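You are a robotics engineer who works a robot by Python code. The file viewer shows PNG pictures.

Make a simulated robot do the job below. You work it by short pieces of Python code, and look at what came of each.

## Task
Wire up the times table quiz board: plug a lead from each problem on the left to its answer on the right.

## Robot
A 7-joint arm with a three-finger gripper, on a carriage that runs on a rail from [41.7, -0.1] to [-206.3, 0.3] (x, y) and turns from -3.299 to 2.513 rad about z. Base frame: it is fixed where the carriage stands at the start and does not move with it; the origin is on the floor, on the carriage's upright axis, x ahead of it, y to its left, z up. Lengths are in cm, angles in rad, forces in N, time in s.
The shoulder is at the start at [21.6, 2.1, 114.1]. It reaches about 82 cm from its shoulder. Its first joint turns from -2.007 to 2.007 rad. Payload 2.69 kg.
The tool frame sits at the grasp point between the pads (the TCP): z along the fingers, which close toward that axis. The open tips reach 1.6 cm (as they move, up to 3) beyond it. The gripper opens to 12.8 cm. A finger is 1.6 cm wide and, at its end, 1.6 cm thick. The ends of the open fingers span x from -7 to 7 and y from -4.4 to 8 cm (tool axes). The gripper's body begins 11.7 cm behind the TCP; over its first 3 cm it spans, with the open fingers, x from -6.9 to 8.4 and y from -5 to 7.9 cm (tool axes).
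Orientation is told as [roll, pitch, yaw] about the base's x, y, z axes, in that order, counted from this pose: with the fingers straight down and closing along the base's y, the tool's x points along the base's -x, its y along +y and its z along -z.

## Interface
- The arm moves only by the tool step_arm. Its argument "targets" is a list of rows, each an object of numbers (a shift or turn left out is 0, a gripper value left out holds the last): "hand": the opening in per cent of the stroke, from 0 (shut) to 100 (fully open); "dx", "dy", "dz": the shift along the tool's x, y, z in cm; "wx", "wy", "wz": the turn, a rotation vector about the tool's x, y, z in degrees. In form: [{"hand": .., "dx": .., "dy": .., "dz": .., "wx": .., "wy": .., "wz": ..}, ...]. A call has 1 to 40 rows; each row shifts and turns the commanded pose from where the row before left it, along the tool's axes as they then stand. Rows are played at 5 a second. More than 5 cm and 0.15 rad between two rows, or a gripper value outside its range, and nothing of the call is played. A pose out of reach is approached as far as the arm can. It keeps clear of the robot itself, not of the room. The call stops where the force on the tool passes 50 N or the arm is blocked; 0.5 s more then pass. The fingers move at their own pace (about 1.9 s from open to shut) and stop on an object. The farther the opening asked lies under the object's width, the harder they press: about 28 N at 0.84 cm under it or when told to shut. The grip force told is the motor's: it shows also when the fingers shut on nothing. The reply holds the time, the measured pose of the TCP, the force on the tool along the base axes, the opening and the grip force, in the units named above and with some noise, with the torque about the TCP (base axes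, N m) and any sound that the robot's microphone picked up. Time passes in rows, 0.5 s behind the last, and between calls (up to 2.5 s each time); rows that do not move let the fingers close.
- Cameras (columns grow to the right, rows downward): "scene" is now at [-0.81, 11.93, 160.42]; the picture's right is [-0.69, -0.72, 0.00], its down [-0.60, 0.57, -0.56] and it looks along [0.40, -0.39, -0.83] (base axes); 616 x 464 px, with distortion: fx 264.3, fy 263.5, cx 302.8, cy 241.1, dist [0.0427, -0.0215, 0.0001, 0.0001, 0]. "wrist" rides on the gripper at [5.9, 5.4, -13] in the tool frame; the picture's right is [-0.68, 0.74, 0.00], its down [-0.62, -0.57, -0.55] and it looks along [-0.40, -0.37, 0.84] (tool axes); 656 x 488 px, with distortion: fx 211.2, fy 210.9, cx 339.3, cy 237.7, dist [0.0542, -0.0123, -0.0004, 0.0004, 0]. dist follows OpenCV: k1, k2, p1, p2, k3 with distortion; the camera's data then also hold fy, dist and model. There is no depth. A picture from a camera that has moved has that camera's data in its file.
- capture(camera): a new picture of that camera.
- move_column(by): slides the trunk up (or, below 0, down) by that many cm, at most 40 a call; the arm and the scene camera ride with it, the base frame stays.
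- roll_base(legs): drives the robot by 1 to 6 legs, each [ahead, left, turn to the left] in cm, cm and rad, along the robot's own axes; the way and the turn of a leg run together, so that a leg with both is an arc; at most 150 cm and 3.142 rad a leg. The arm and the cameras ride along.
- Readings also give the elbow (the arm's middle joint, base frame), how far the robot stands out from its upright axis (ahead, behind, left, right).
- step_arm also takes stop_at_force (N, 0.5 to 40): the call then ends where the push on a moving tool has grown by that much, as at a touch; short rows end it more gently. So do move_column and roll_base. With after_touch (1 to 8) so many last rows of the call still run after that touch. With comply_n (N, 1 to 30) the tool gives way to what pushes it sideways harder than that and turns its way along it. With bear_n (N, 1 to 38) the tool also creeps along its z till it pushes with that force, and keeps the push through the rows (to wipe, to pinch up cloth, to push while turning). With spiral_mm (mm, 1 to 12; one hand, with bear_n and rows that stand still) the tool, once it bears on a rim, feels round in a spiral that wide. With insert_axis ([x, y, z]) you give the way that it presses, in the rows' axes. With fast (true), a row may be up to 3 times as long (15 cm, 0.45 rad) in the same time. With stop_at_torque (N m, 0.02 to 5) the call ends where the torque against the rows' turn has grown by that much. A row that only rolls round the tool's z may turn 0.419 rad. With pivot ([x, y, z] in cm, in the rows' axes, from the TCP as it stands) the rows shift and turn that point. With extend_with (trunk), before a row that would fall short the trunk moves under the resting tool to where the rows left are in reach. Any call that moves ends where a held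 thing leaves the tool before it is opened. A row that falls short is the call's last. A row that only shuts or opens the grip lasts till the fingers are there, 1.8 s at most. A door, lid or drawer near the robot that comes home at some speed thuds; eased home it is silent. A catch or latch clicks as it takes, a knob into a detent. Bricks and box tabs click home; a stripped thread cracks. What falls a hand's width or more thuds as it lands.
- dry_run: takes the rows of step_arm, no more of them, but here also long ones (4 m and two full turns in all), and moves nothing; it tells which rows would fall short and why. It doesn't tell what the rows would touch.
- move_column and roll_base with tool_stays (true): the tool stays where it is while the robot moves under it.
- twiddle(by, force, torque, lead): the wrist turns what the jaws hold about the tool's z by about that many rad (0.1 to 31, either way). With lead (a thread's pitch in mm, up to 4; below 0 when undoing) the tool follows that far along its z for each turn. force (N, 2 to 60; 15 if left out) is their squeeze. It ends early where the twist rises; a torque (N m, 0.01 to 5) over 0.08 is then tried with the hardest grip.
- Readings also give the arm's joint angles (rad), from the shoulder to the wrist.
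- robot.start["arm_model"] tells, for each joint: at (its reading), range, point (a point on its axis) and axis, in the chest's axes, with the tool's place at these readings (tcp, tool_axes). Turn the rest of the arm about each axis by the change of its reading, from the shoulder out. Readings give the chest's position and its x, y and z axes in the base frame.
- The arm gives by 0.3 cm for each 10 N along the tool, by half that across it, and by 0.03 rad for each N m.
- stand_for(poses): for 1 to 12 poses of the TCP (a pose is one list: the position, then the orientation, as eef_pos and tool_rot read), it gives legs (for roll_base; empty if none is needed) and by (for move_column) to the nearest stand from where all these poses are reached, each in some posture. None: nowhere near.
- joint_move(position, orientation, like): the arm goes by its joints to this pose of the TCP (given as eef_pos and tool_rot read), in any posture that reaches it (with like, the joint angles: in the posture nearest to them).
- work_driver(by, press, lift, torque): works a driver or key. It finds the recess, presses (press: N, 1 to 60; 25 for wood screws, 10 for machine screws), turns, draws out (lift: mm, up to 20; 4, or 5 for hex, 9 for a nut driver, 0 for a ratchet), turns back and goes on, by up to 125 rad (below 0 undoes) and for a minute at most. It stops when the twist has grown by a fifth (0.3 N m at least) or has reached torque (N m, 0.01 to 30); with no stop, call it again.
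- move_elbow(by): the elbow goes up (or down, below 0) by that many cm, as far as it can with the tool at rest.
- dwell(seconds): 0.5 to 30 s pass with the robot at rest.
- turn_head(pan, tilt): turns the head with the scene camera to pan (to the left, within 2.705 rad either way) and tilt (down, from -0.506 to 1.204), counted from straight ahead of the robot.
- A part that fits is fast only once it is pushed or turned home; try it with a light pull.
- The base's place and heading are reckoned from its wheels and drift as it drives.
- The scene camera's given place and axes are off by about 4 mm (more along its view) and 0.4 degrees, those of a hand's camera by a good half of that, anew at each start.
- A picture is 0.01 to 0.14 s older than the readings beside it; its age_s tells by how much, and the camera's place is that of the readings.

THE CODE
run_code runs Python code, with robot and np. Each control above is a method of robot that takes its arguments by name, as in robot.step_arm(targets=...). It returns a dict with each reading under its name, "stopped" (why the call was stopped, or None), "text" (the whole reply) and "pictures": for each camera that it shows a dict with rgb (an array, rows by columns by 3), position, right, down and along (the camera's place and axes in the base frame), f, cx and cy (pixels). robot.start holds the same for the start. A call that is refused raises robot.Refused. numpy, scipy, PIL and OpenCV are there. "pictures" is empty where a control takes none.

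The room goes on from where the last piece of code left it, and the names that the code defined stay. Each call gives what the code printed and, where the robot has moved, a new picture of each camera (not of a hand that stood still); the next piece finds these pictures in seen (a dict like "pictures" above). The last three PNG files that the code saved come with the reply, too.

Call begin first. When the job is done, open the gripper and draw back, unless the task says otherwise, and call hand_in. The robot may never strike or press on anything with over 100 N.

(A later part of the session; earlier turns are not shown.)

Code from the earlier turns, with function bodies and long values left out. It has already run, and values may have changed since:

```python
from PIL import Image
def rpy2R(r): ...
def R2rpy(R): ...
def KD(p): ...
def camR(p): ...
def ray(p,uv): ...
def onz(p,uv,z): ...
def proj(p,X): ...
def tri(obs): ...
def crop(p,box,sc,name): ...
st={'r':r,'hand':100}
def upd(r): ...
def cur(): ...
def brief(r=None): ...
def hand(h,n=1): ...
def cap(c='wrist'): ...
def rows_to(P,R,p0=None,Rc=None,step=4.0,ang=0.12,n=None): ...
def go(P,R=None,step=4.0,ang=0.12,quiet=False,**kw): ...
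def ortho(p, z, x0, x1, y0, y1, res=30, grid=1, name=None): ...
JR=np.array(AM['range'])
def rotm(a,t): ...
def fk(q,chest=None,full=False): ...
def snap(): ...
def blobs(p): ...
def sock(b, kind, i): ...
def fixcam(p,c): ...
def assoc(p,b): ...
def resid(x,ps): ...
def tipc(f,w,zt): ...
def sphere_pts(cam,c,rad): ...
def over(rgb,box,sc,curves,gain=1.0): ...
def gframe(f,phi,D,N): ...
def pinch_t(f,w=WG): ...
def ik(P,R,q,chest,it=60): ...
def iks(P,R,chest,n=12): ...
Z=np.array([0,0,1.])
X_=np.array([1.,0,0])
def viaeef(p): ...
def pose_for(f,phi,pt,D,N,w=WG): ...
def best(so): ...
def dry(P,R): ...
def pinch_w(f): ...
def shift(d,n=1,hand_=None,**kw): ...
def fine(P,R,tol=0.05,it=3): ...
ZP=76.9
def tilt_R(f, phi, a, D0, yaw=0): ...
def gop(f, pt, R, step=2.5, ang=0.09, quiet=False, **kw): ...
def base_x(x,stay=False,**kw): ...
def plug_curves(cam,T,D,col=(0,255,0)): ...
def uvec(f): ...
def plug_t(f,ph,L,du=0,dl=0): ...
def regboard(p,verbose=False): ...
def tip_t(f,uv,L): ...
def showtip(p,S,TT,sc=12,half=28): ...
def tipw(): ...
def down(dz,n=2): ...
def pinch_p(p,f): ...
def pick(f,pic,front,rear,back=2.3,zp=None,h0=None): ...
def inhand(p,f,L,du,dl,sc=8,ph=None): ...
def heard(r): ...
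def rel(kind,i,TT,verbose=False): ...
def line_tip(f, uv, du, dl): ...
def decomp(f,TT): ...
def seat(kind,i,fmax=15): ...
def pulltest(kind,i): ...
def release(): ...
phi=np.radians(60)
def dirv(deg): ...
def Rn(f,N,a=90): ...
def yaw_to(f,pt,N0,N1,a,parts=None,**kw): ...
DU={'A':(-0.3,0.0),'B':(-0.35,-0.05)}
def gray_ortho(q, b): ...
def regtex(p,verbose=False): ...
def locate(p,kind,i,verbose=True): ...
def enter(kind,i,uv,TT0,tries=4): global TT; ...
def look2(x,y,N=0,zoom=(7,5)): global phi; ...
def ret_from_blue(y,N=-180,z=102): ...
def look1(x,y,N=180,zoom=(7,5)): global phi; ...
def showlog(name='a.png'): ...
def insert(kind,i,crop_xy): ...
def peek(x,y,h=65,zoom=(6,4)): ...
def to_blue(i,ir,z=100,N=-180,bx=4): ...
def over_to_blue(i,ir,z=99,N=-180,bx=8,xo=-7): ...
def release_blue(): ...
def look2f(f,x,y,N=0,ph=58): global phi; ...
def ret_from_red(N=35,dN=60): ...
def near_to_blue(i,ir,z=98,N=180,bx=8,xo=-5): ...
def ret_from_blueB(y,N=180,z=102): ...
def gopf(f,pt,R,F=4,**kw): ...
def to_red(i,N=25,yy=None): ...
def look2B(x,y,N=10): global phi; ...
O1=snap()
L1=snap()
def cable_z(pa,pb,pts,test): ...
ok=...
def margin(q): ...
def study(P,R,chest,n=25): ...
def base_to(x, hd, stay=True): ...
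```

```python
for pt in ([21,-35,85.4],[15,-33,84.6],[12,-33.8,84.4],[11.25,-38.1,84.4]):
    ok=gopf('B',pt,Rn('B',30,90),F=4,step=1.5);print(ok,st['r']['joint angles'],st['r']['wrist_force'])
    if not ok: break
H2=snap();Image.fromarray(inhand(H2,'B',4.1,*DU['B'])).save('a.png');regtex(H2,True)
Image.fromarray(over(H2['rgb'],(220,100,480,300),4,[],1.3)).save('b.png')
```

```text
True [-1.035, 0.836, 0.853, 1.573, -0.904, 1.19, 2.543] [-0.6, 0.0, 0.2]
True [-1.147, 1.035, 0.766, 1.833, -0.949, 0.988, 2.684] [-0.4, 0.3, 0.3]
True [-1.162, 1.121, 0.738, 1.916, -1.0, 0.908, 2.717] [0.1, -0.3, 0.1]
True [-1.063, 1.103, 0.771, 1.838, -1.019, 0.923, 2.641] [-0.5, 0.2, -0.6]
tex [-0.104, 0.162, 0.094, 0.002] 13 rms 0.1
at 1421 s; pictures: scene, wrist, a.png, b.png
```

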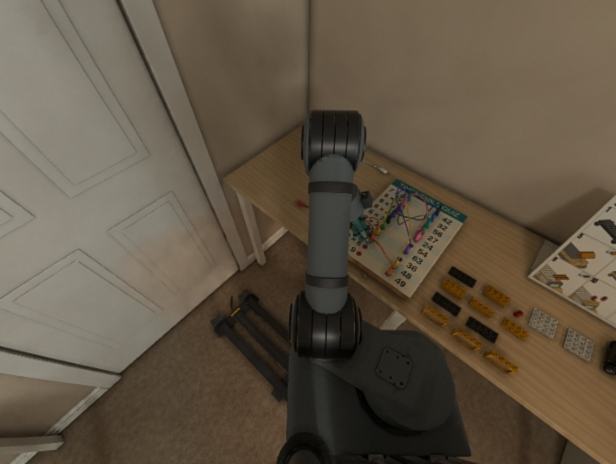

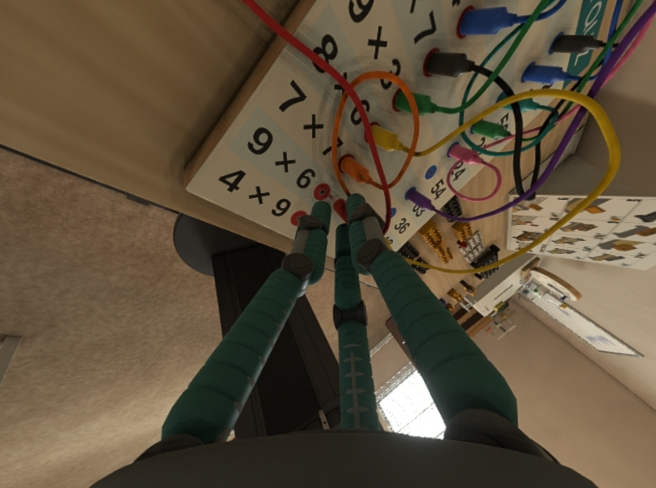

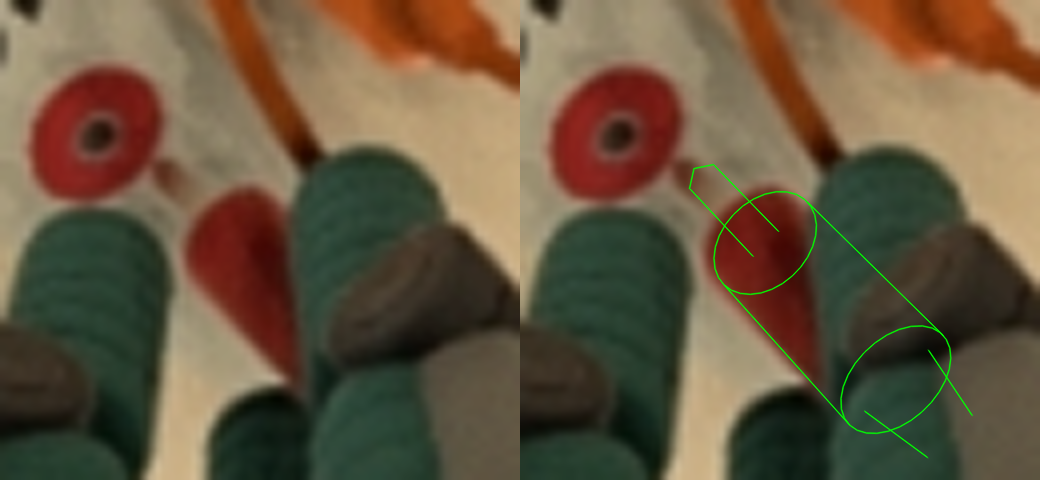

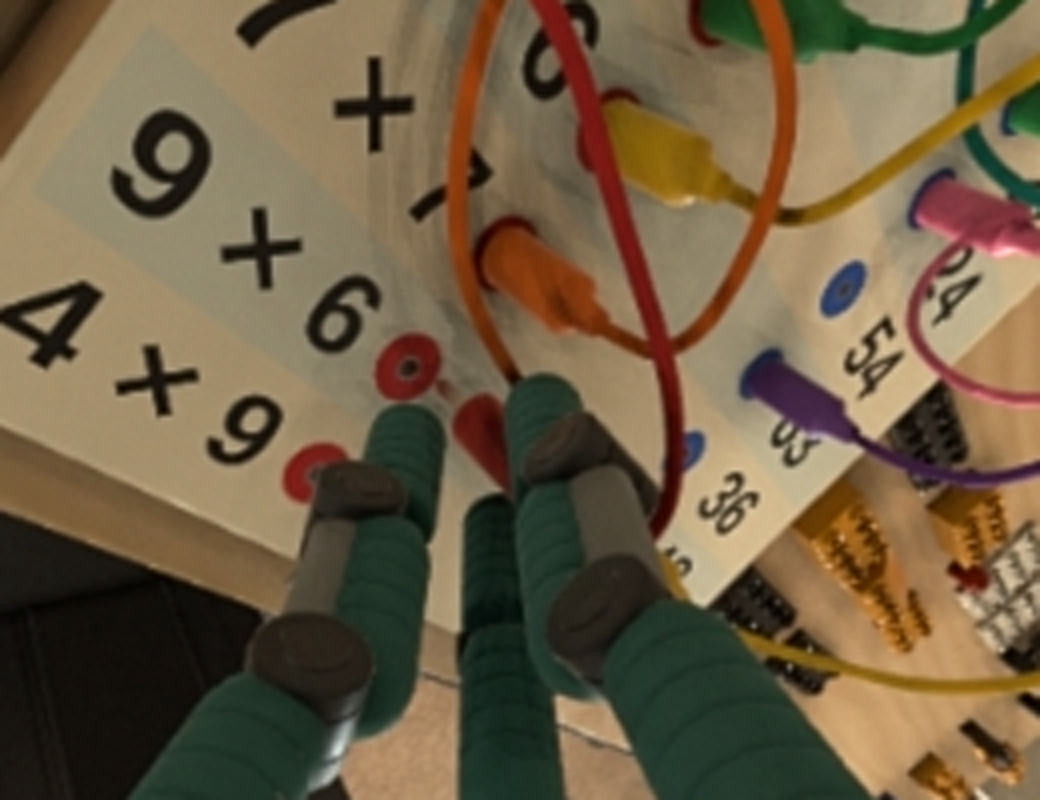

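```python
if insert('r',8,(161,166)):
    release();print(st['r']['joint angles'])
    p=pinch_w('B');gop('B',[26,-40,95],Rn('B',40,65),step=3)
    base_x(5,True);base_to(24,-np.pi/2)
    gop('B',[36,-42,94],Rn('B',110,60),step=3,ang=0.13);O2=snap()
    ortho(viaeef(O2),ZP,28,52,-48,-28,res=25,name='b.png')
```

```text
[ 4.3  -0.3  -0.12]
tex [-0.108, 0.156, 0.09, 0.002] 14 rms 0.1
try 0 aim [-0.04 -0.01  0.52] end [-0.02  0.   -0.42] stopped False [-0.21, -0.7, 0.95] []
2.7 1.9 2.7 4.0 7.3 8.9 7.8 7.6* 13.2 
depth [-0.01  0.03 -1.8 ] ['heard: snap'] [0.44, -2.14, 13.16] [-0.23, 0.18, 0.06]
pull [1.29, -1.58, -6.63] depth [ 0.01  0.05 -1.78]
inserted True
t 1450.1 pos [15.67, -35.5, 95.39] rot [0.288, -0.448, 3.072] F [-0.1, -0.7, 1.0] M [0.02, -0.01, 0.0] w 2.92 0.1 stop None
[-1.019, 0.956, 0.552, 1.791, -0.937, 1.211, 2.398]
t 1451.8 pos [26.79, -39.26, 97.35] rot [0.04, -0.073, -2.967] F [-1.1, -0.5, -0.1] M [0.01, -0.03, 0.03] w 2.92 0.1 stop None
   err 0.19 0.005 q [-0.73, 0.74, 0.595, 1.443, -0.457, 1.306, 1.78]
base [5.25, 0.02, -0.849] [26.46, -39.38, 97.37] None [-0.625, 1.211, 0.236, 2.054, -0.346, 0.942, 1.344]
turn [4.73, -0.18, -1.581] [26.28, -39.4, 97.36] None [-1.189, 0.857, 0.154, 2.173, -0.354, 0.915, 1.562]
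base [24.32, 0.08, -1.576] [26.27, -39.47, 97.28] None [-0.757, 1.073, -0.028, 2.405, -0.278, 0.803, 0.916]
t 1470.2 pos [35.75, -40.98, 96.35] rot [-0.001, -0.001, -1.744] F [-0.3, 0.7, -0.3] M [0.02, 0.03, -0.01] w 2.92 0.0 stop None
   err 0.24 0.002 q [-0.806, 0.787, 0.079, 2.325, -0.225, 0.86, -0.044]
at 1471 s; pictures: scene, wrist, b.png
```

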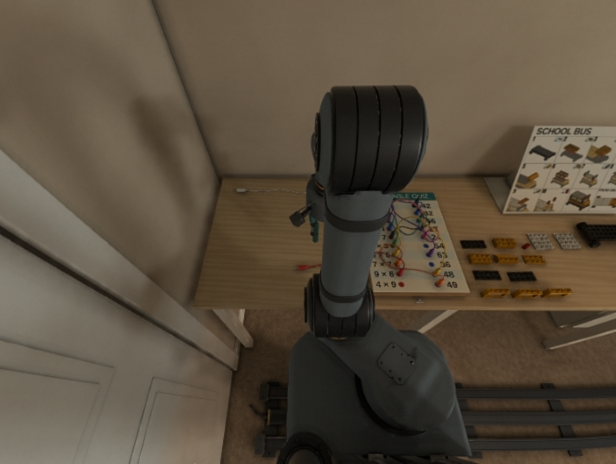

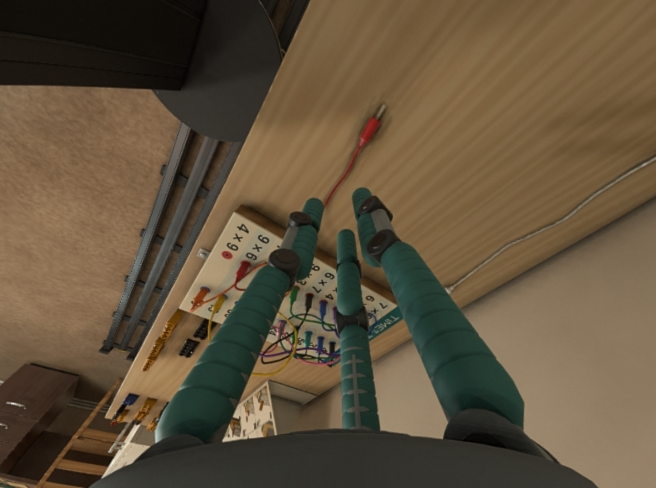

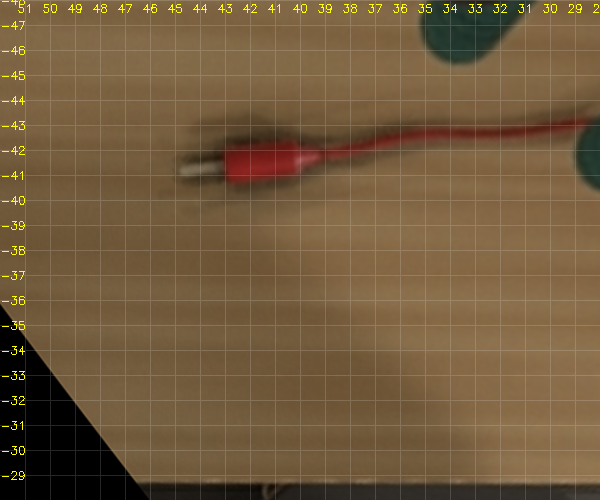

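```python
J2=look2f('A',40.7,-41.5,7,58)
```

```text
t 1474.2 pos [38.75, -41.69, 84.24] rot [1.018, 0.006, -1.446] F [-0.3, 0.4, 0.1] M [-0.01, -0.03, 0.03] w 2.92 0.0 stop None
   err 0.16 0.009 q [-0.379, 0.922, 1.025, 2.19, 0.623, 1.138, -1.948]
at 1477 s; pictures: scene, wrist, b.png
```

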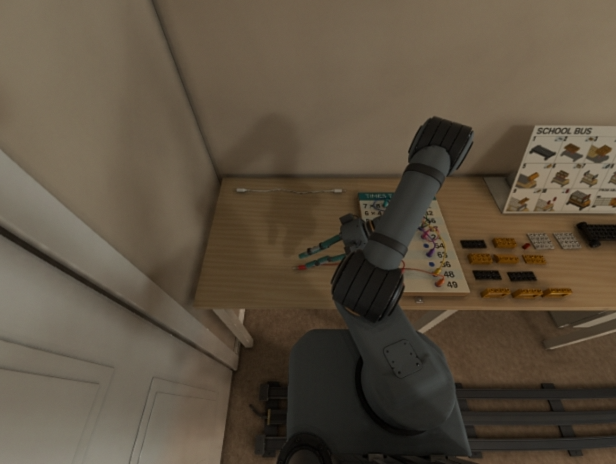

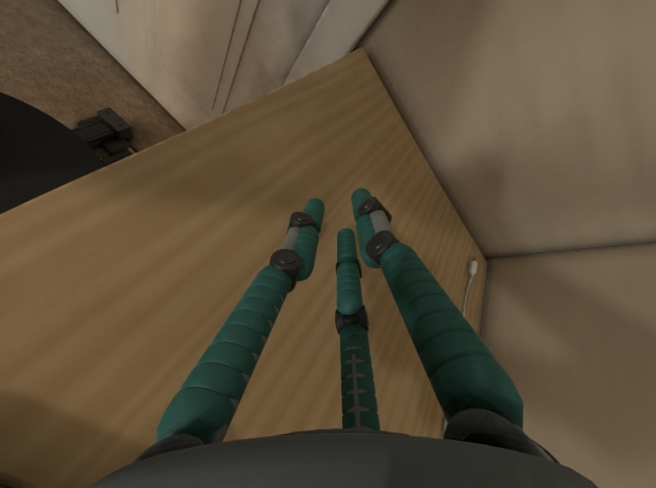

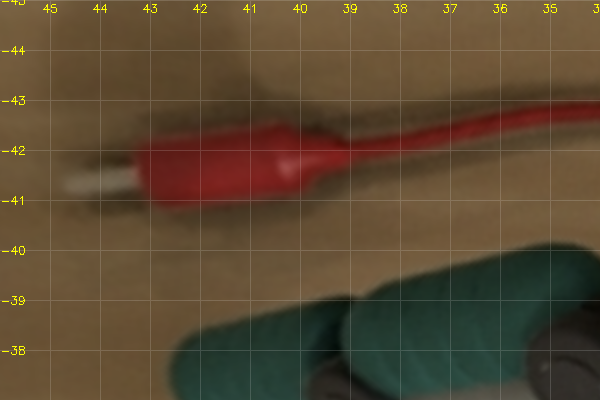

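```python
ok=pick('A',J2,(43.0,-41.5),(40.1,-41.83),back=2.35);print(ok)
if ok:
    gopf('A',[34,-42,89],Rn('A',5,40),F=6)
    H2=over_to_blue(5,8,z=100,xo=-6,bx=8);print(H2 is not None,st['r']['joint angles'])
    Image.fromarray(st['K']['rgb']).save('b.png')
```

```text
touch True [ 0.02 -0.01  0.03]
t 1488.9 pos [39.28, -41.94, 78.9] rot [1.014, -0.002, -1.457] F [0.9, -0.7, 0.3] M [-0.05, 0.0, 0.01] w 1.65 26.3 stop None
t 1491.5 pos [39.13, -41.98, 83.91] rot [1.014, -0.002, -1.458] F [0.3, -0.2, 0.2] M [0.0, -0.01, 0.02] w 1.65 25.8 stop None
True
base [7.81, 0.16, -1.582] [26.81, -40.46, 98.17] None [-1.009, 0.789, 0.108, 2.183, -0.264, 0.988, 0.384]
t 1528.9 pos [-1.66, -48.45, 86.79] rot [-0.558, 0.003, 1.566] F [0.7, 0.9, -1.5] M [0.0, 0.03, 0.01] w 1.65 26.2 stop None
[-0.365, 1.183, 0.846, 1.644, 0.047, 1.316, 1.679]
True [-0.365, 1.183, 0.846, 1.644, 0.045, 1.316, 1.679]
at 1530 s; pictures: scene, wrist, a.png, b.png
```

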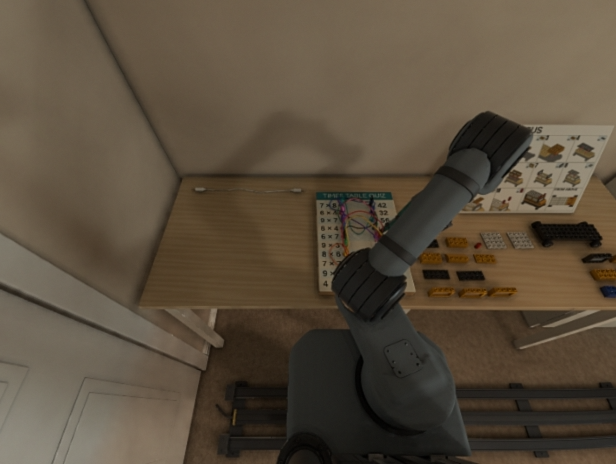

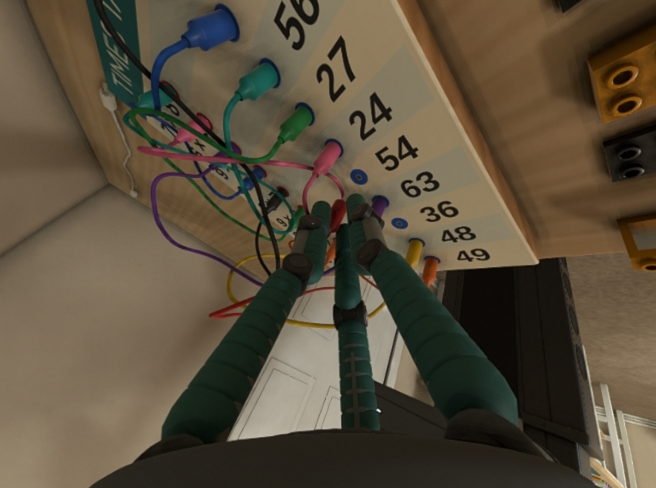

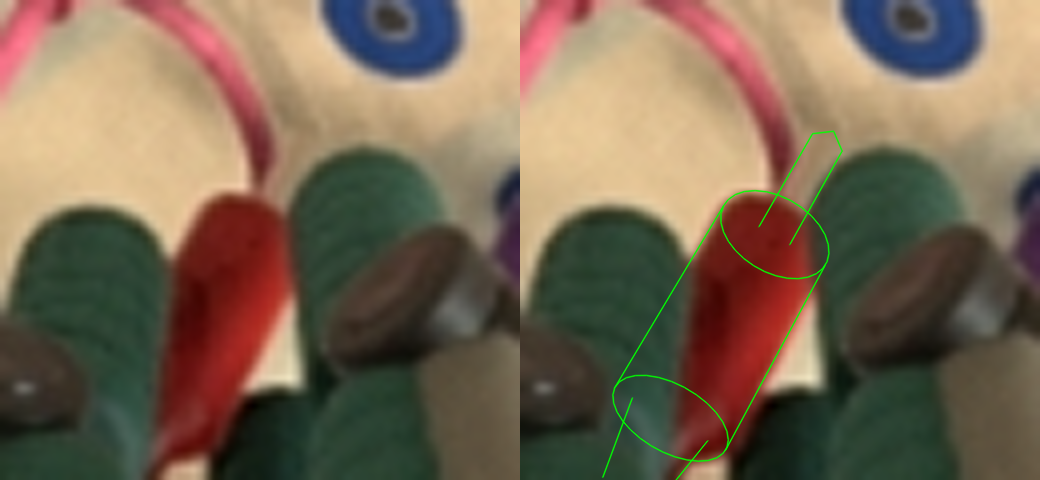

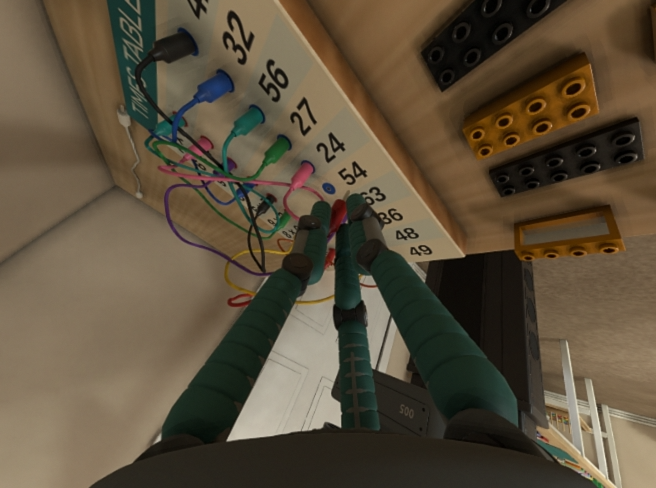

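```python
pinkm=lambda im:(im[...,0]>1.5*im[...,1])&(im[...,2]>0.95*im[...,1])&(im[...,0]>1.3*im[...,2])
cable_z(H2,st['K'],[(342,193),(339,184),(331,177),(306,190)],pinkm)
uv=(310+307/8-0.5,175+125/8-0.5);TT=line_tip('A',uv,*DU['A'])
p,S,e=rel('b',5,TT,True);print(e)
shift([-3.5,0,0],4);shift([0,0,0.45-e[2]],3,stop_at_force=3);brief()
p,S,e=rel('b',5,TT,True);print(e);O3=p
shift([-e[0],-e[1],0.4-e[2]],8,stop_at_force=3);brief()
H2,S,e=rel('b',5,TT,True);print(e)
Image.fromarray(np.hstack([over(c['rgb'],(285,140,405,260),5,[],1.5) for c in(O3,H2)])).save('b.png')
```

```text
(342, 193) [[-7.9, -52.2, 90.1]]
(339, 184) [[-8.3, -52.6, 90.3]]
(331, 177) [[2.3, -50.1, 79.9], [-7.5, -52.8, 89.6]]
(306, 190) [[1.0, -51.6, 84.3]]
tex [-0.1, 0.107, 0.183, -0.001] 17 rms 0.11
[ 0.43 -0.09  1.85]
t 1535.2 pos [-5.14, -48.42, 85.24] rot [-0.559, -0.001, 1.565] F [-0.1, -0.7, -0.3] M [0.02, 0.02, -0.01] w 1.65 26.5 stop None
tex [-0.119, 0.181, 0.12, -0.0] 14 rms 0.09
[-3.01 -0.13  0.36]
t 1538.6 pos [-2.25, -48.28, 85.27] rot [-0.558, -0.001, 1.562] F [0.8, 0.1, 0.4] M [-0.01, 0.02, -0.02] w 1.65 25.5 stop None
tex [-0.163, 0.15, 0.097, 0.001] 14 rms 0.08
[-0.08 -0.01  0.38]
at 1539 s; pictures: scene, wrist, b.png
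```

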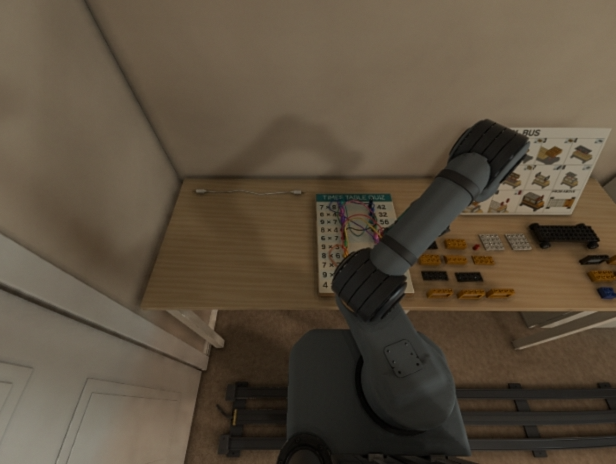

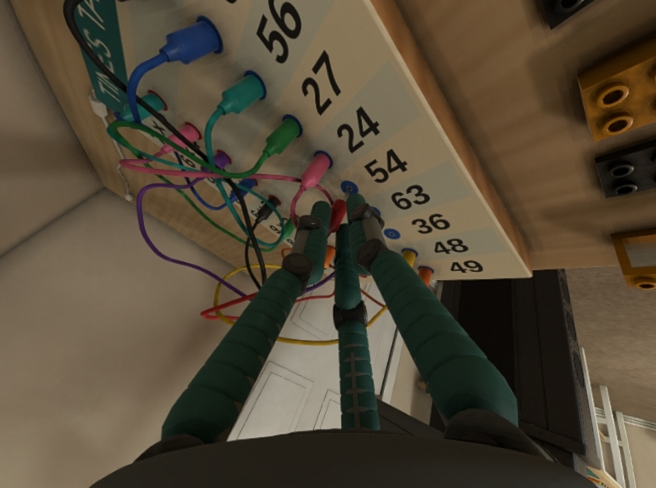

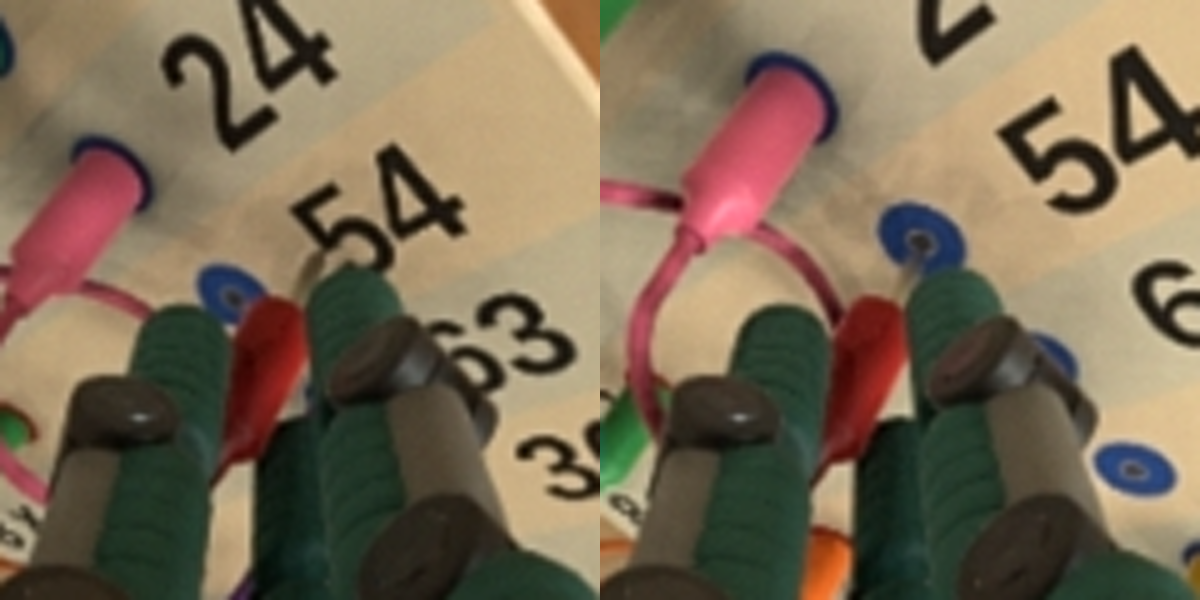

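```python
if insert('b',5,(307,125)):
    release_blue();O4=st['K'];ret_from_blue(-52,z=104)
    base_x(38)
    gop('A',[40,-64,94],Rn('A',40,58),step=3);O5=snap()
    ortho(viaeef(O5),ZP,18,76,-88,-62,res=18,grid=2,name='b.png')
    crop(cap('scene'),(370,150,550,310),4,'c.png')
```

```text
[ 4.13 -0.34 -0.1 ]
tex [-0.158, 0.151, 0.098, 0.001] 14 rms 0.08
try 0 aim [ 0.05 -0.02  0.53] end [ 0.03 -0.07 -0.49] stopped False [-0.18, -2.81, 1.92] []
3.2 2.6 2.5 4.2 6.1 8.8 8.3 8.6* 12.0 
depth [ 0.03 -0.09 -1.76] ['heard: snap'] [0.49, -2.43, 11.82] [-0.09, -0.26, -0.06]
pull [-0.19, -2.94, -5.66] depth [ 0.02 -0.08 -1.77]
inserted True
t 1568.1 pos [-8.36, -48.46, 88.54] rot [-0.559, -0.003, 1.565] F [0.6, 0.0, 0.0] M [0.01, 0.02, 0.0] w 2.9 0.1 stop None
t 1577.0 pos [2.76, -52.46, 106.46] rot [-0.002, 0.003, -1.921] F [0.6, -0.5, -0.2] M [-0.04, -0.02, -0.01] w 2.9 0.1 stop None
   err 0.27 0.004 q [-0.216, 0.475, 0.197, 1.707, -0.426, 1.47, -0.34]
base [37.99, -0.06, -1.578] [32.97, -52.52, 106.36] None [-0.216, 0.476, 0.199, 1.707, -0.424, 1.47, -0.337]
t 1582.4 pos [40.72, -63.39, 96.26] rot [-0.002, 0.001, -0.869] F [-0.4, -0.1, 0.9] M [0.01, 0.01, 0.0] w 2.9 0.1 stop None
   err 0.09 0.004 q [-0.176, 0.173, 0.63, 1.443, -0.351, 1.257, -1.051]
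at 1583 s; pictures: scene, wrist, b.png, c.png
```

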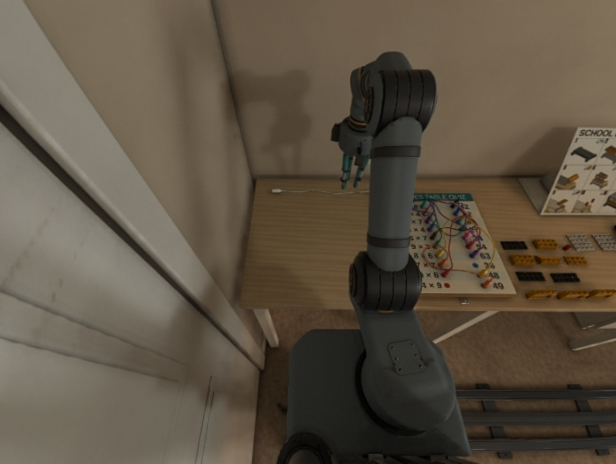

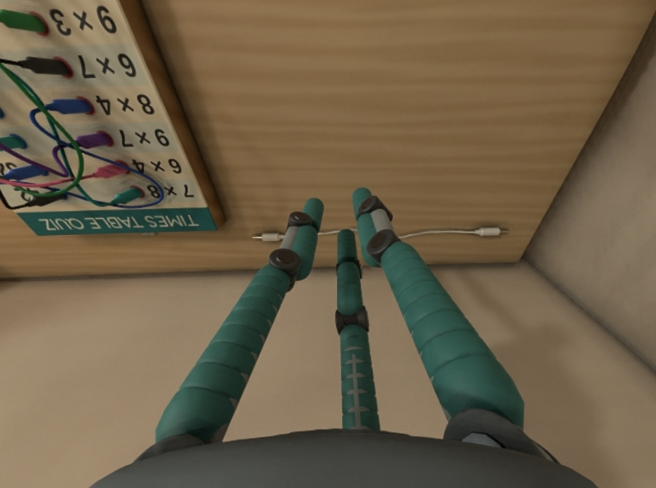

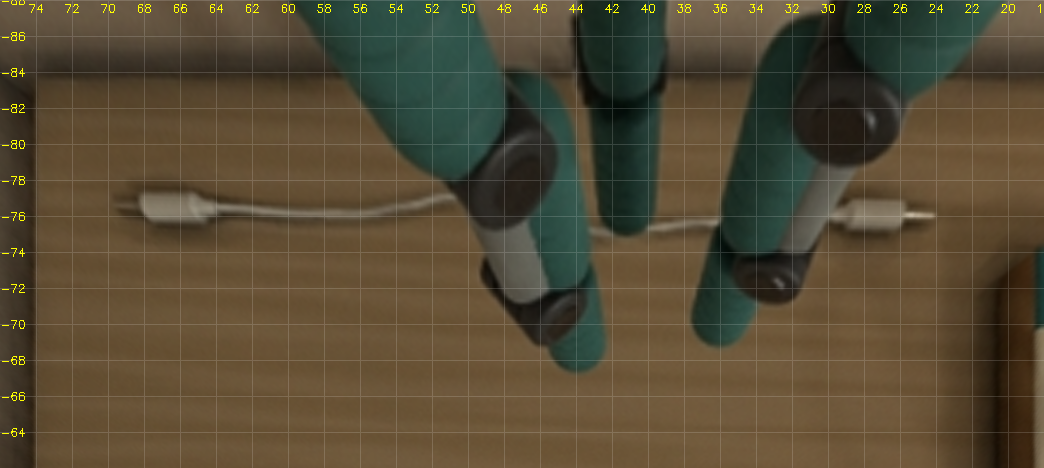

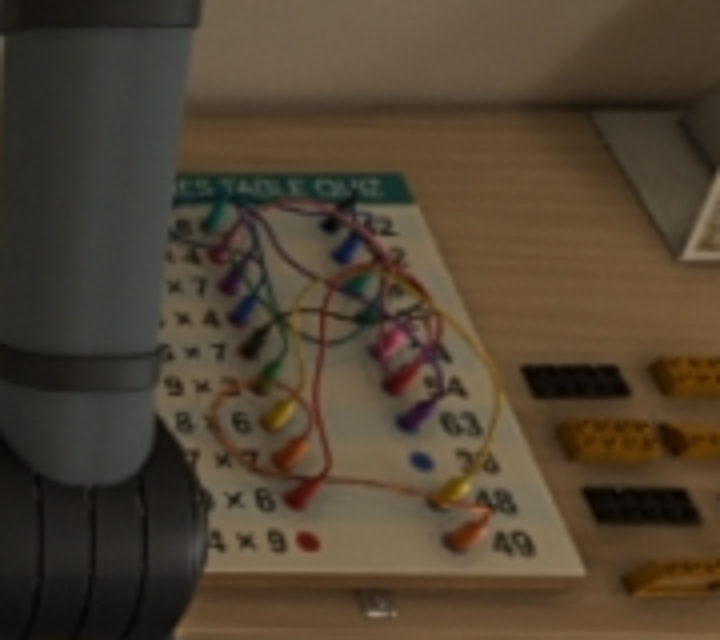

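```python
Nw=np.array([0,np.sin(np.radians(14)),np.cos(np.radians(14))]);Rw=gframe('B',np.radians(22),-X_,Nw)
r=upd(robot.move_column(by=-4,tool_stays=True));print(r['chest position'])
gop('B',[30,-70,86],Rw,step=3)
dry(np.array([27.6,-76,77.3])-Rw@pinch_t('B'),Rw)
gop('B',[29.5,-75.5,81.5],Rw,step=1.5,stop_at_force=5);O6=snap();print(st['r']['stands out'])
ortho(viaeef(O6),ZP,21,33,-80,-72,res=50,name='b.png');
```

```text
[38.21, -0.05, 107.33]
t 1586.0 pos [30.04, -69.54, 88.16] rot [-0.411, 0.195, -0.616] F [0.2, 0.9, -0.5] M [0.03, -0.01, 0.0] w 2.9 0.0 stop None
   err 0.21 0.004 q [-0.222, 0.237, 0.74, 1.555, -0.829, 0.803, -0.773]
every row is in reach
t 1589.2 pos [29.37, -74.7, 83.97] rot [-0.409, 0.196, -0.608] F [0.5, 0.1, 0.4] M [0.0, -0.03, 0.04] w 2.9 0.0 stop None
   err 0.32 0.004 q [-0.157, 0.164, 0.995, 1.21, -0.799, 0.899, -0.876]
[78.7, 21.8, 24.6, 265.4]
at 1590 s; pictures: scene, wrist, b.png
```

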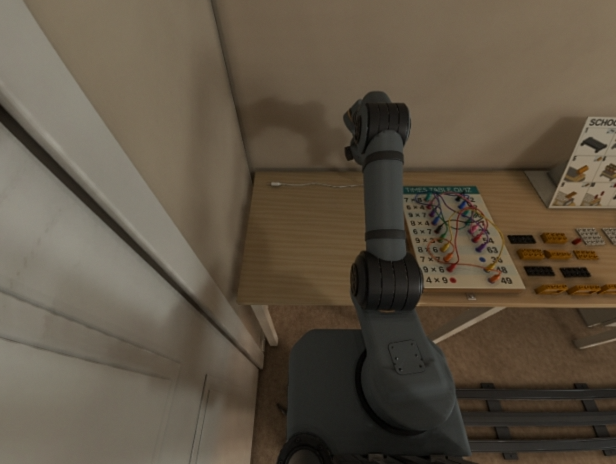

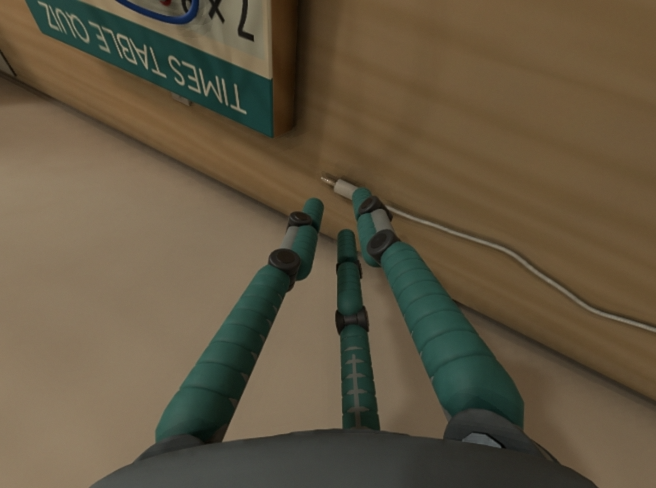

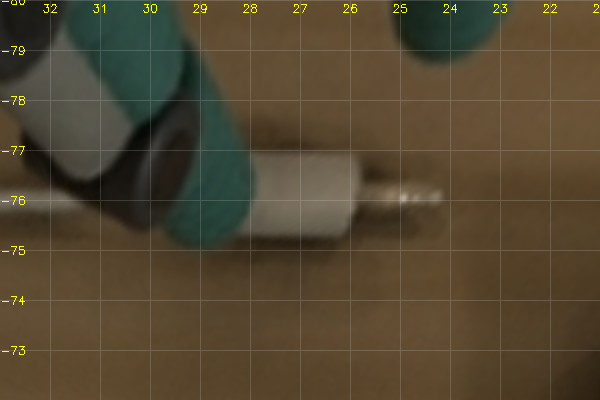

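```python
shift(np.array([27.8,-75.95,78.9])-(O6['P']+O6['R']@pinch_t('B')),4,stop_at_force=5)
r=shift([0,0,-1.9],14,stop_at_force=2.5);brief();print(pinch_w('B'))
hand(17);r=shift([0,0,-0.5],7,stop_at_force=2.5);hand(9);brief();print(pinch_w('B'))
if 1.3<st['r']['gripper_width']<2.0 and st['r']['finger_force']>8:
    z0=pinch_w('B')[2];shift([0,0,1.0],3)
    gop('B',[29,-66,z0+1.0],rotm(Z,np.radians(-14))@Rw,step=1.5,stop_at_force=4)
    gop('B',[30,-55,z0+1.0],rotm(Z,np.radians(-28))@Rw,step=1.5,stop_at_force=4)
    shift([0,0,-1.2],9,stop_at_force=2.5);brief();hand(24);shift([0,0,6],4)
O7=snap();ortho(viaeef(O7),ZP,22,40,-64,-49,res=35,name='b.png');
```

```text
t 1594.5 pos [27.98, -75.49, 79.8] rot [-0.41, 0.194, -0.607] F [-0.5, -0.7, 0.7] M [0.02, 0.01, 0.0] w 2.9 0.1 stop stopped in row 12: the force on the tool changed by as much as was asked; the commanded pose now lies on the row's line, as far along as the tool got
[ 28.19 -76.1   77.37]
t 1597.8 pos [27.9, -75.28, 79.56] rot [-0.41, 0.194, -0.607] F [-0.2, -0.9, 1.0] M [-0.04, -0.03, 0.01] w 1.79 16.3 stop None
[ 27.85 -75.86  77.23]
t 1603.1 pos [29.23, -65.4, 80.41] rot [-0.417, 0.196, -0.858] F [-0.3, -0.7, -0.3] M [0.02, -0.02, -0.01] w 1.79 16.7 stop None
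   err 0.16 0.007 q [-0.302, 0.339, 0.892, 1.641, -0.995, 0.709, -0.302]
t 1608.0 pos [30.19, -54.63, 80.69] rot [-0.401, 0.199, -1.098] F [0.2, -0.1, 0.6] M [-0.02, 0.03, -0.02] w 1.79 16.7 stop None
   err 0.2 0.01 q [-0.442, 0.506, 0.737, 2.019, -1.134, 0.635, 0.136]
t 1610.4 pos [30.23, -54.71, 79.73] rot [-0.401, 0.199, -1.098] F [1.2, -0.2, 0.3] M [0.03, 0.02, 0.02] w 1.79 16.2 stop stopped in row 9: the force on the tool changed by as much as was asked; the commanded pose now lies on the row's line, as far along as the tool got
at 1613 s; pictures: scene, wrist, b.png
```

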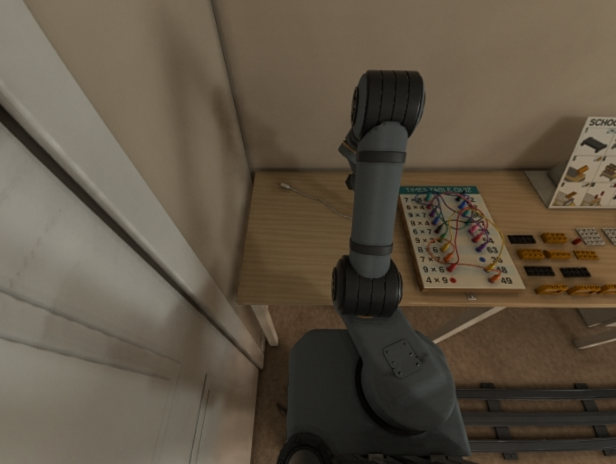

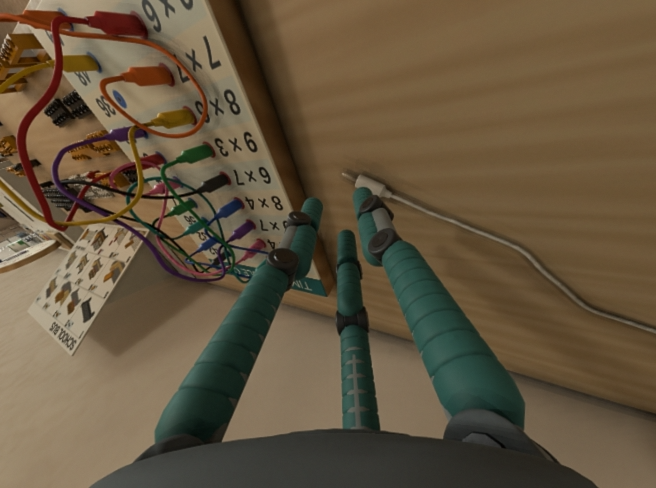

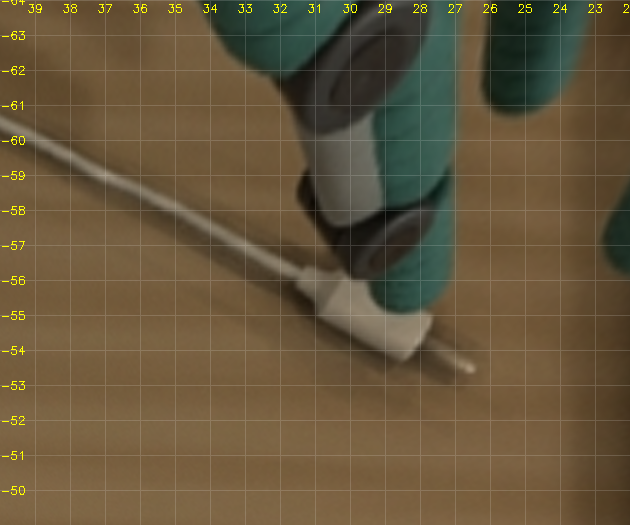

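```python
phi=np.radians(60);hand(22)
base_x(41,True)
Pq,Rq=pose_for('B',phi,[30.1,-55.4,77],dirv(152),Z)
print(study(Pq,Rq,[41,0,107.3,-np.pi/2]))
txt=robot.dry_run(targets=rows_to(Pq,Rq,n=12))['text'];print(txt[:500])
if txt.startswith('every row'):
    gop('B',[29.5,-58,82.5],Rq);L1=snap()
    ortho(viaeef(L1),ZP,24,36,-60,-51,res=50,name='b.png')
```

```text
base [41.0, 0.16, -1.573] [30.19, -54.57, 85.65] None [-0.356, 0.475, 0.59, 2.032, -1.018, 0.714, -0.106]
(np.float64(0.96), [-0.2, 0.0, 1.4, 1.0, -1.3, 1.9, -0.6])
every row is in reach
t 1616.9 pos [30.85, -58.73, 84.3] rot [-0.713, 0.846, -1.346] F [-0.6, 0.4, 0.7] M [0.0, -0.02, -0.02] w 2.78 0.0 stop None
   err 0.07 0.002 q [-0.253, 0.096, 1.358, 0.88, -1.461, 2.051, -0.85]
at 1617 s; pictures: scene, wrist, b.png
```

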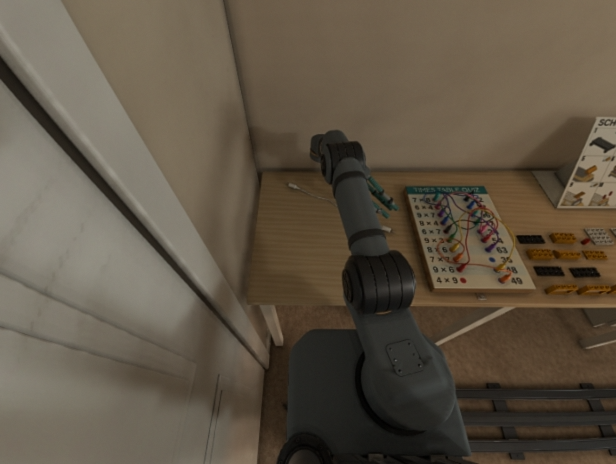

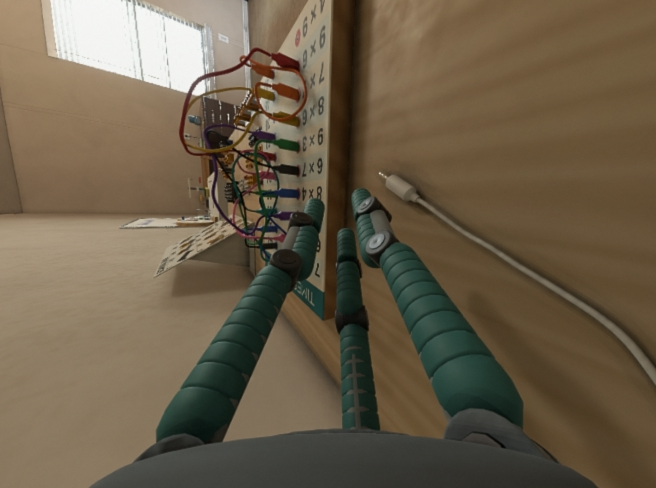

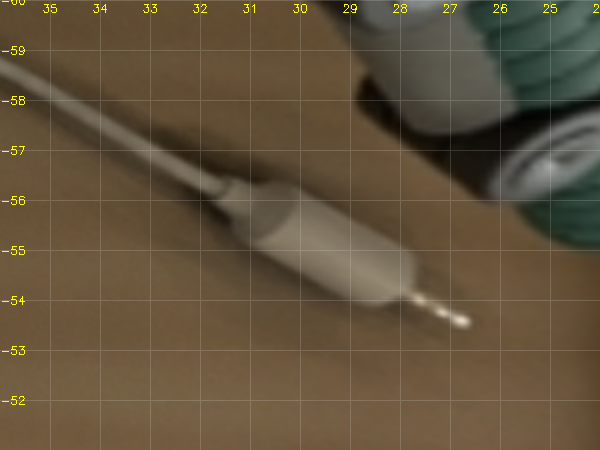

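```python
ok=pick('B',L1,(28.15,-54.39),(30.68,-55.8),back=2.4);print(ok)
if ok:
    for pt,n,a in [([29,-48,85],152,30),([28,-42,85.5],150,60),([27,-41,85.5],100,60),([25,-40,86],50,60)]:
        ok=ok and gopf('B',pt,Rn('B',n,a),F=6,ang=0.12)
    print(ok,st['r']['joint angles'])
if ok:
    upd(robot.move_column(by=4,tool_stays=True));base_x(8,True);base_to(-18,-0.85)
    for pt in ([21,-35,85.6],[15,-33.5,85.0],[11.25,-34.6,85.0]):
        ok=gopf('B',pt,Rn('B',35,90),F=4,step=1.5);print(ok,st['r']['joint angles'],st['r']['wrist_force'])
        if not ok: break
    H2=snap();Image.fromarray(inhand(H2,'B',4.1,*DU['B'])).save('a.png');regtex(H2,True)
```

```text
touch True [ 0.11 -0.07  0.12]
t 1625.4 pos [31.65, -56.35, 78.95] rot [-0.718, 0.848, -1.368] F [-0.4, 0.6, 0.2] M [0.02, 0.01, 0.01] w 1.73 26.2 stop None
t 1628.0 pos [31.76, -56.23, 83.9] rot [-0.718, 0.849, -1.367] F [0.9, -0.2, -0.5] M [0.01, 0.01, 0.0] w 1.73 26.4 stop None
True
True [-0.105, 0.859, 0.215, 2.405, -0.161, 0.597, 0.312]
base [8.01, -0.23, -1.578] [25.83, -39.37, 88.35] None [-0.962, 0.749, 0.363, 2.429, -0.122, 0.403, 1.342]
turn [7.79, -0.1, -0.847] [25.81, -39.39, 88.35] None [-0.325, 1.038, 0.408, 2.33, -0.126, 0.464, 1.114]
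base [-17.14, 0.01, -0.849] [25.9, -39.39, 88.23] None [-0.562, 0.604, 0.689, 1.723, -0.229, 0.85, 1.674]
True [-0.899, 0.653, 0.801, 1.752, -0.927, 1.051, 2.651] [0.8, 0.0, -0.8]
True [-0.972, 0.827, 0.714, 2.023, -1.033, 0.85, 2.833] [0.4, 0.1, -0.2]
True [-0.969, 0.923, 0.672, 2.119, -1.126, 0.775, 2.88] [0.1, -0.7, 1.4]
tex [-0.045, 0.114, 0.083, 0.003] 11 rms 0.09
at 1669 s; pictures: scene, wrist, a.png
```

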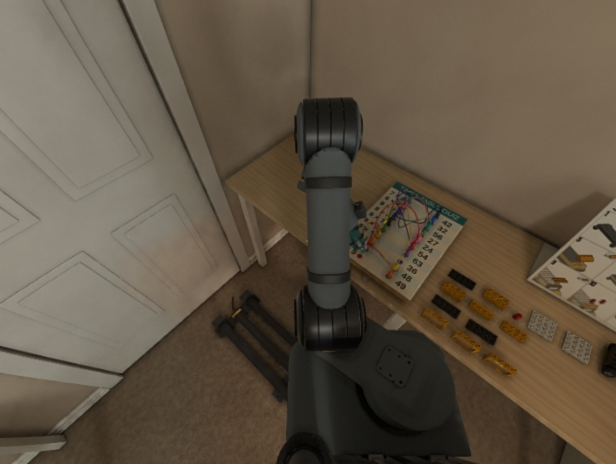

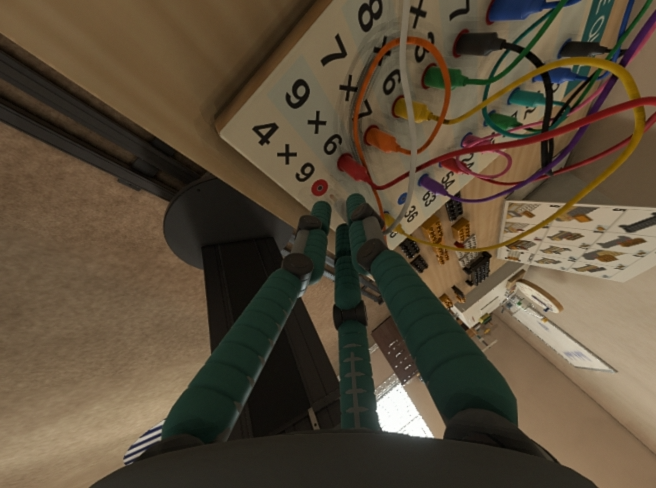

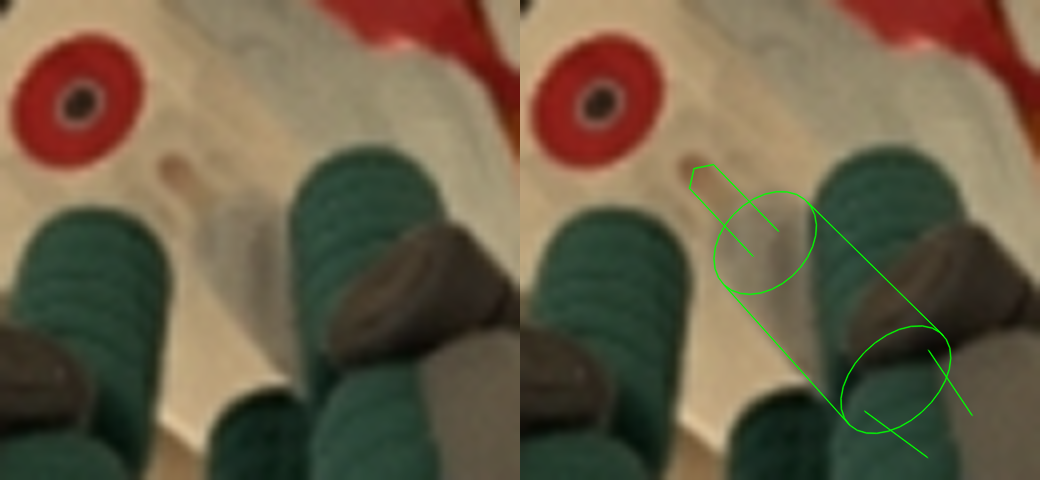

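```python
shift([0,0,0.7],1);base_x(-25,True)
if insert('r',9,(167,163)):
    release();print(st['r']['joint angles'])
    gop('B',[24,-38,95],Rn('B',45,70),step=3)
    base_x(5,True);base_to(24,-np.pi/2)
    gop('B',[34,-52,94],Rn('B',110,60),step=3,ang=0.13);O2=snap()
    ortho(viaeef(O2),ZP,22,50,-64,-40,res=22,grid=2,name='b.png')
```

```text
base [-25.4, -0.04, -0.851] [12.72, -33.43, 87.34] None [-0.925, 0.714, 0.754, 1.855, -0.956, 0.979, 2.705]
[ 4.26 -0.34 -0.06]
tex [-0.108, 0.194, -0.011, 0.003] 11 rms 0.1
try 0 aim [ 0.03 -0.03  0.53] end [ 0.    0.01 -0.52] stopped False [0.86, -1.42, 1.84] []
3.6 2.5 2.7 5.0 7.2 8.0 7.3* 10.8 
depth [-0.01  0.01 -1.76] ['heard: snap'] [2.53, -1.83, 10.74] [-0.21, 0.09, 0.06]
pull [2.81, -1.69, -2.85] depth [-0.01  0.01 -1.77]
inserted True
t 1697.4 pos [15.3, -31.43, 95.71] rot [0.287, -0.441, -3.118] F [0.0, 0.3, -0.1] M [0.0, 0.0, 0.0] w 2.98 0.1 stop None
[-0.906, 0.607, 0.574, 1.768, -0.901, 1.276, 2.478]
t 1698.9 pos [24.84, -37.12, 96.87] rot [0.086, -0.153, -2.878] F [0.2, -0.6, -0.3] M [-0.02, -0.01, 0.01] w 2.98 0.1 stop None
   err 0.2 0.009 q [-0.648, 0.45, 0.672, 1.361, -0.571, 1.344, 1.923]
base [5.2, -0.07, -0.849] [24.99, -37.11, 96.76] None [-0.475, 1.004, 0.086, 2.342, -0.438, 0.733, 1.499]
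turn [4.97, -0.3, -1.573] [24.97, -37.22, 96.76] None [-1.098, 0.675, 0.045, 2.395, -0.469, 0.764, 1.742]
base [24.32, -0.56, -1.572] [25.05, -37.24, 96.72] None [-0.75, 1.131, -0.117, 2.578, -0.295, 0.607, 0.887]
t 1719.6 pos [33.7, -51.06, 96.44] rot [-0.001, -0.002, -1.746] F [-0.3, -0.3, 0.5] M [-0.01, -0.02, -0.02] w 2.98 0.1 stop None
   err 0.24 0.002 q [-0.648, 0.648, 0.333, 1.967, -0.264, 0.981, -0.087]
at 1720 s; pictures: scene, wrist, b.png
```

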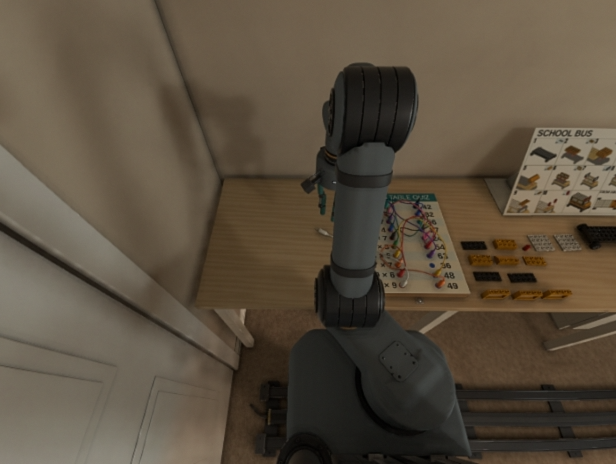

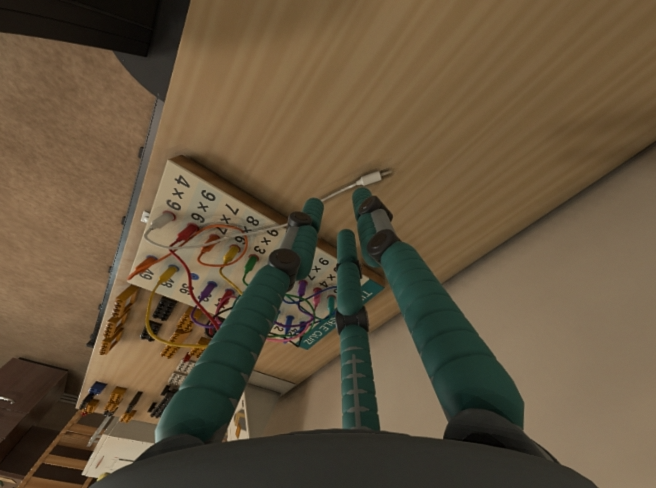

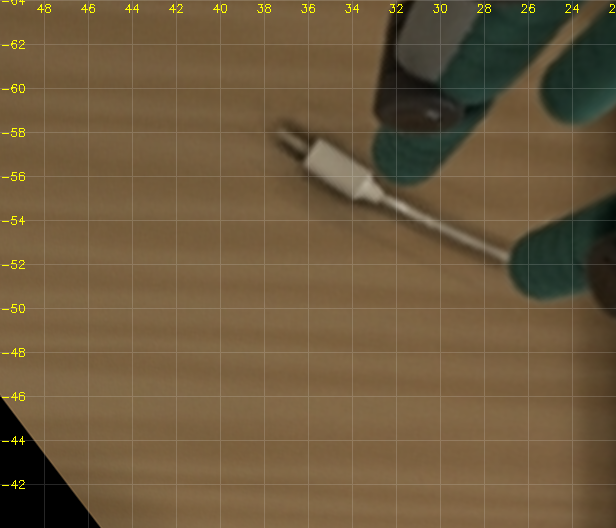

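```python
Rs=gframe('A',np.radians(22),dirv(-35),Z)
gop('A',[34.3,-56.0,82],Rs,step=2);O6=snap()
ortho(viaeef(O6),ZP,29,41,-61,-52,res=40,name='a.png')
O6b=peek(35,-56)
```

```text
t 1722.1 pos [34.17, -56.0, 84.29] rot [0.382, 0.003, -2.175] F [0.0, 0.5, 0.3] M [-0.03, 0.0, 0.04] w 2.98 0.2 stop None
   err 0.14 0.008 q [-0.74, 1.018, 0.724, 2.028, 0.838, 0.517, -0.703]
at 1725 s; pictures: scene, wrist, a.png, b.png
```

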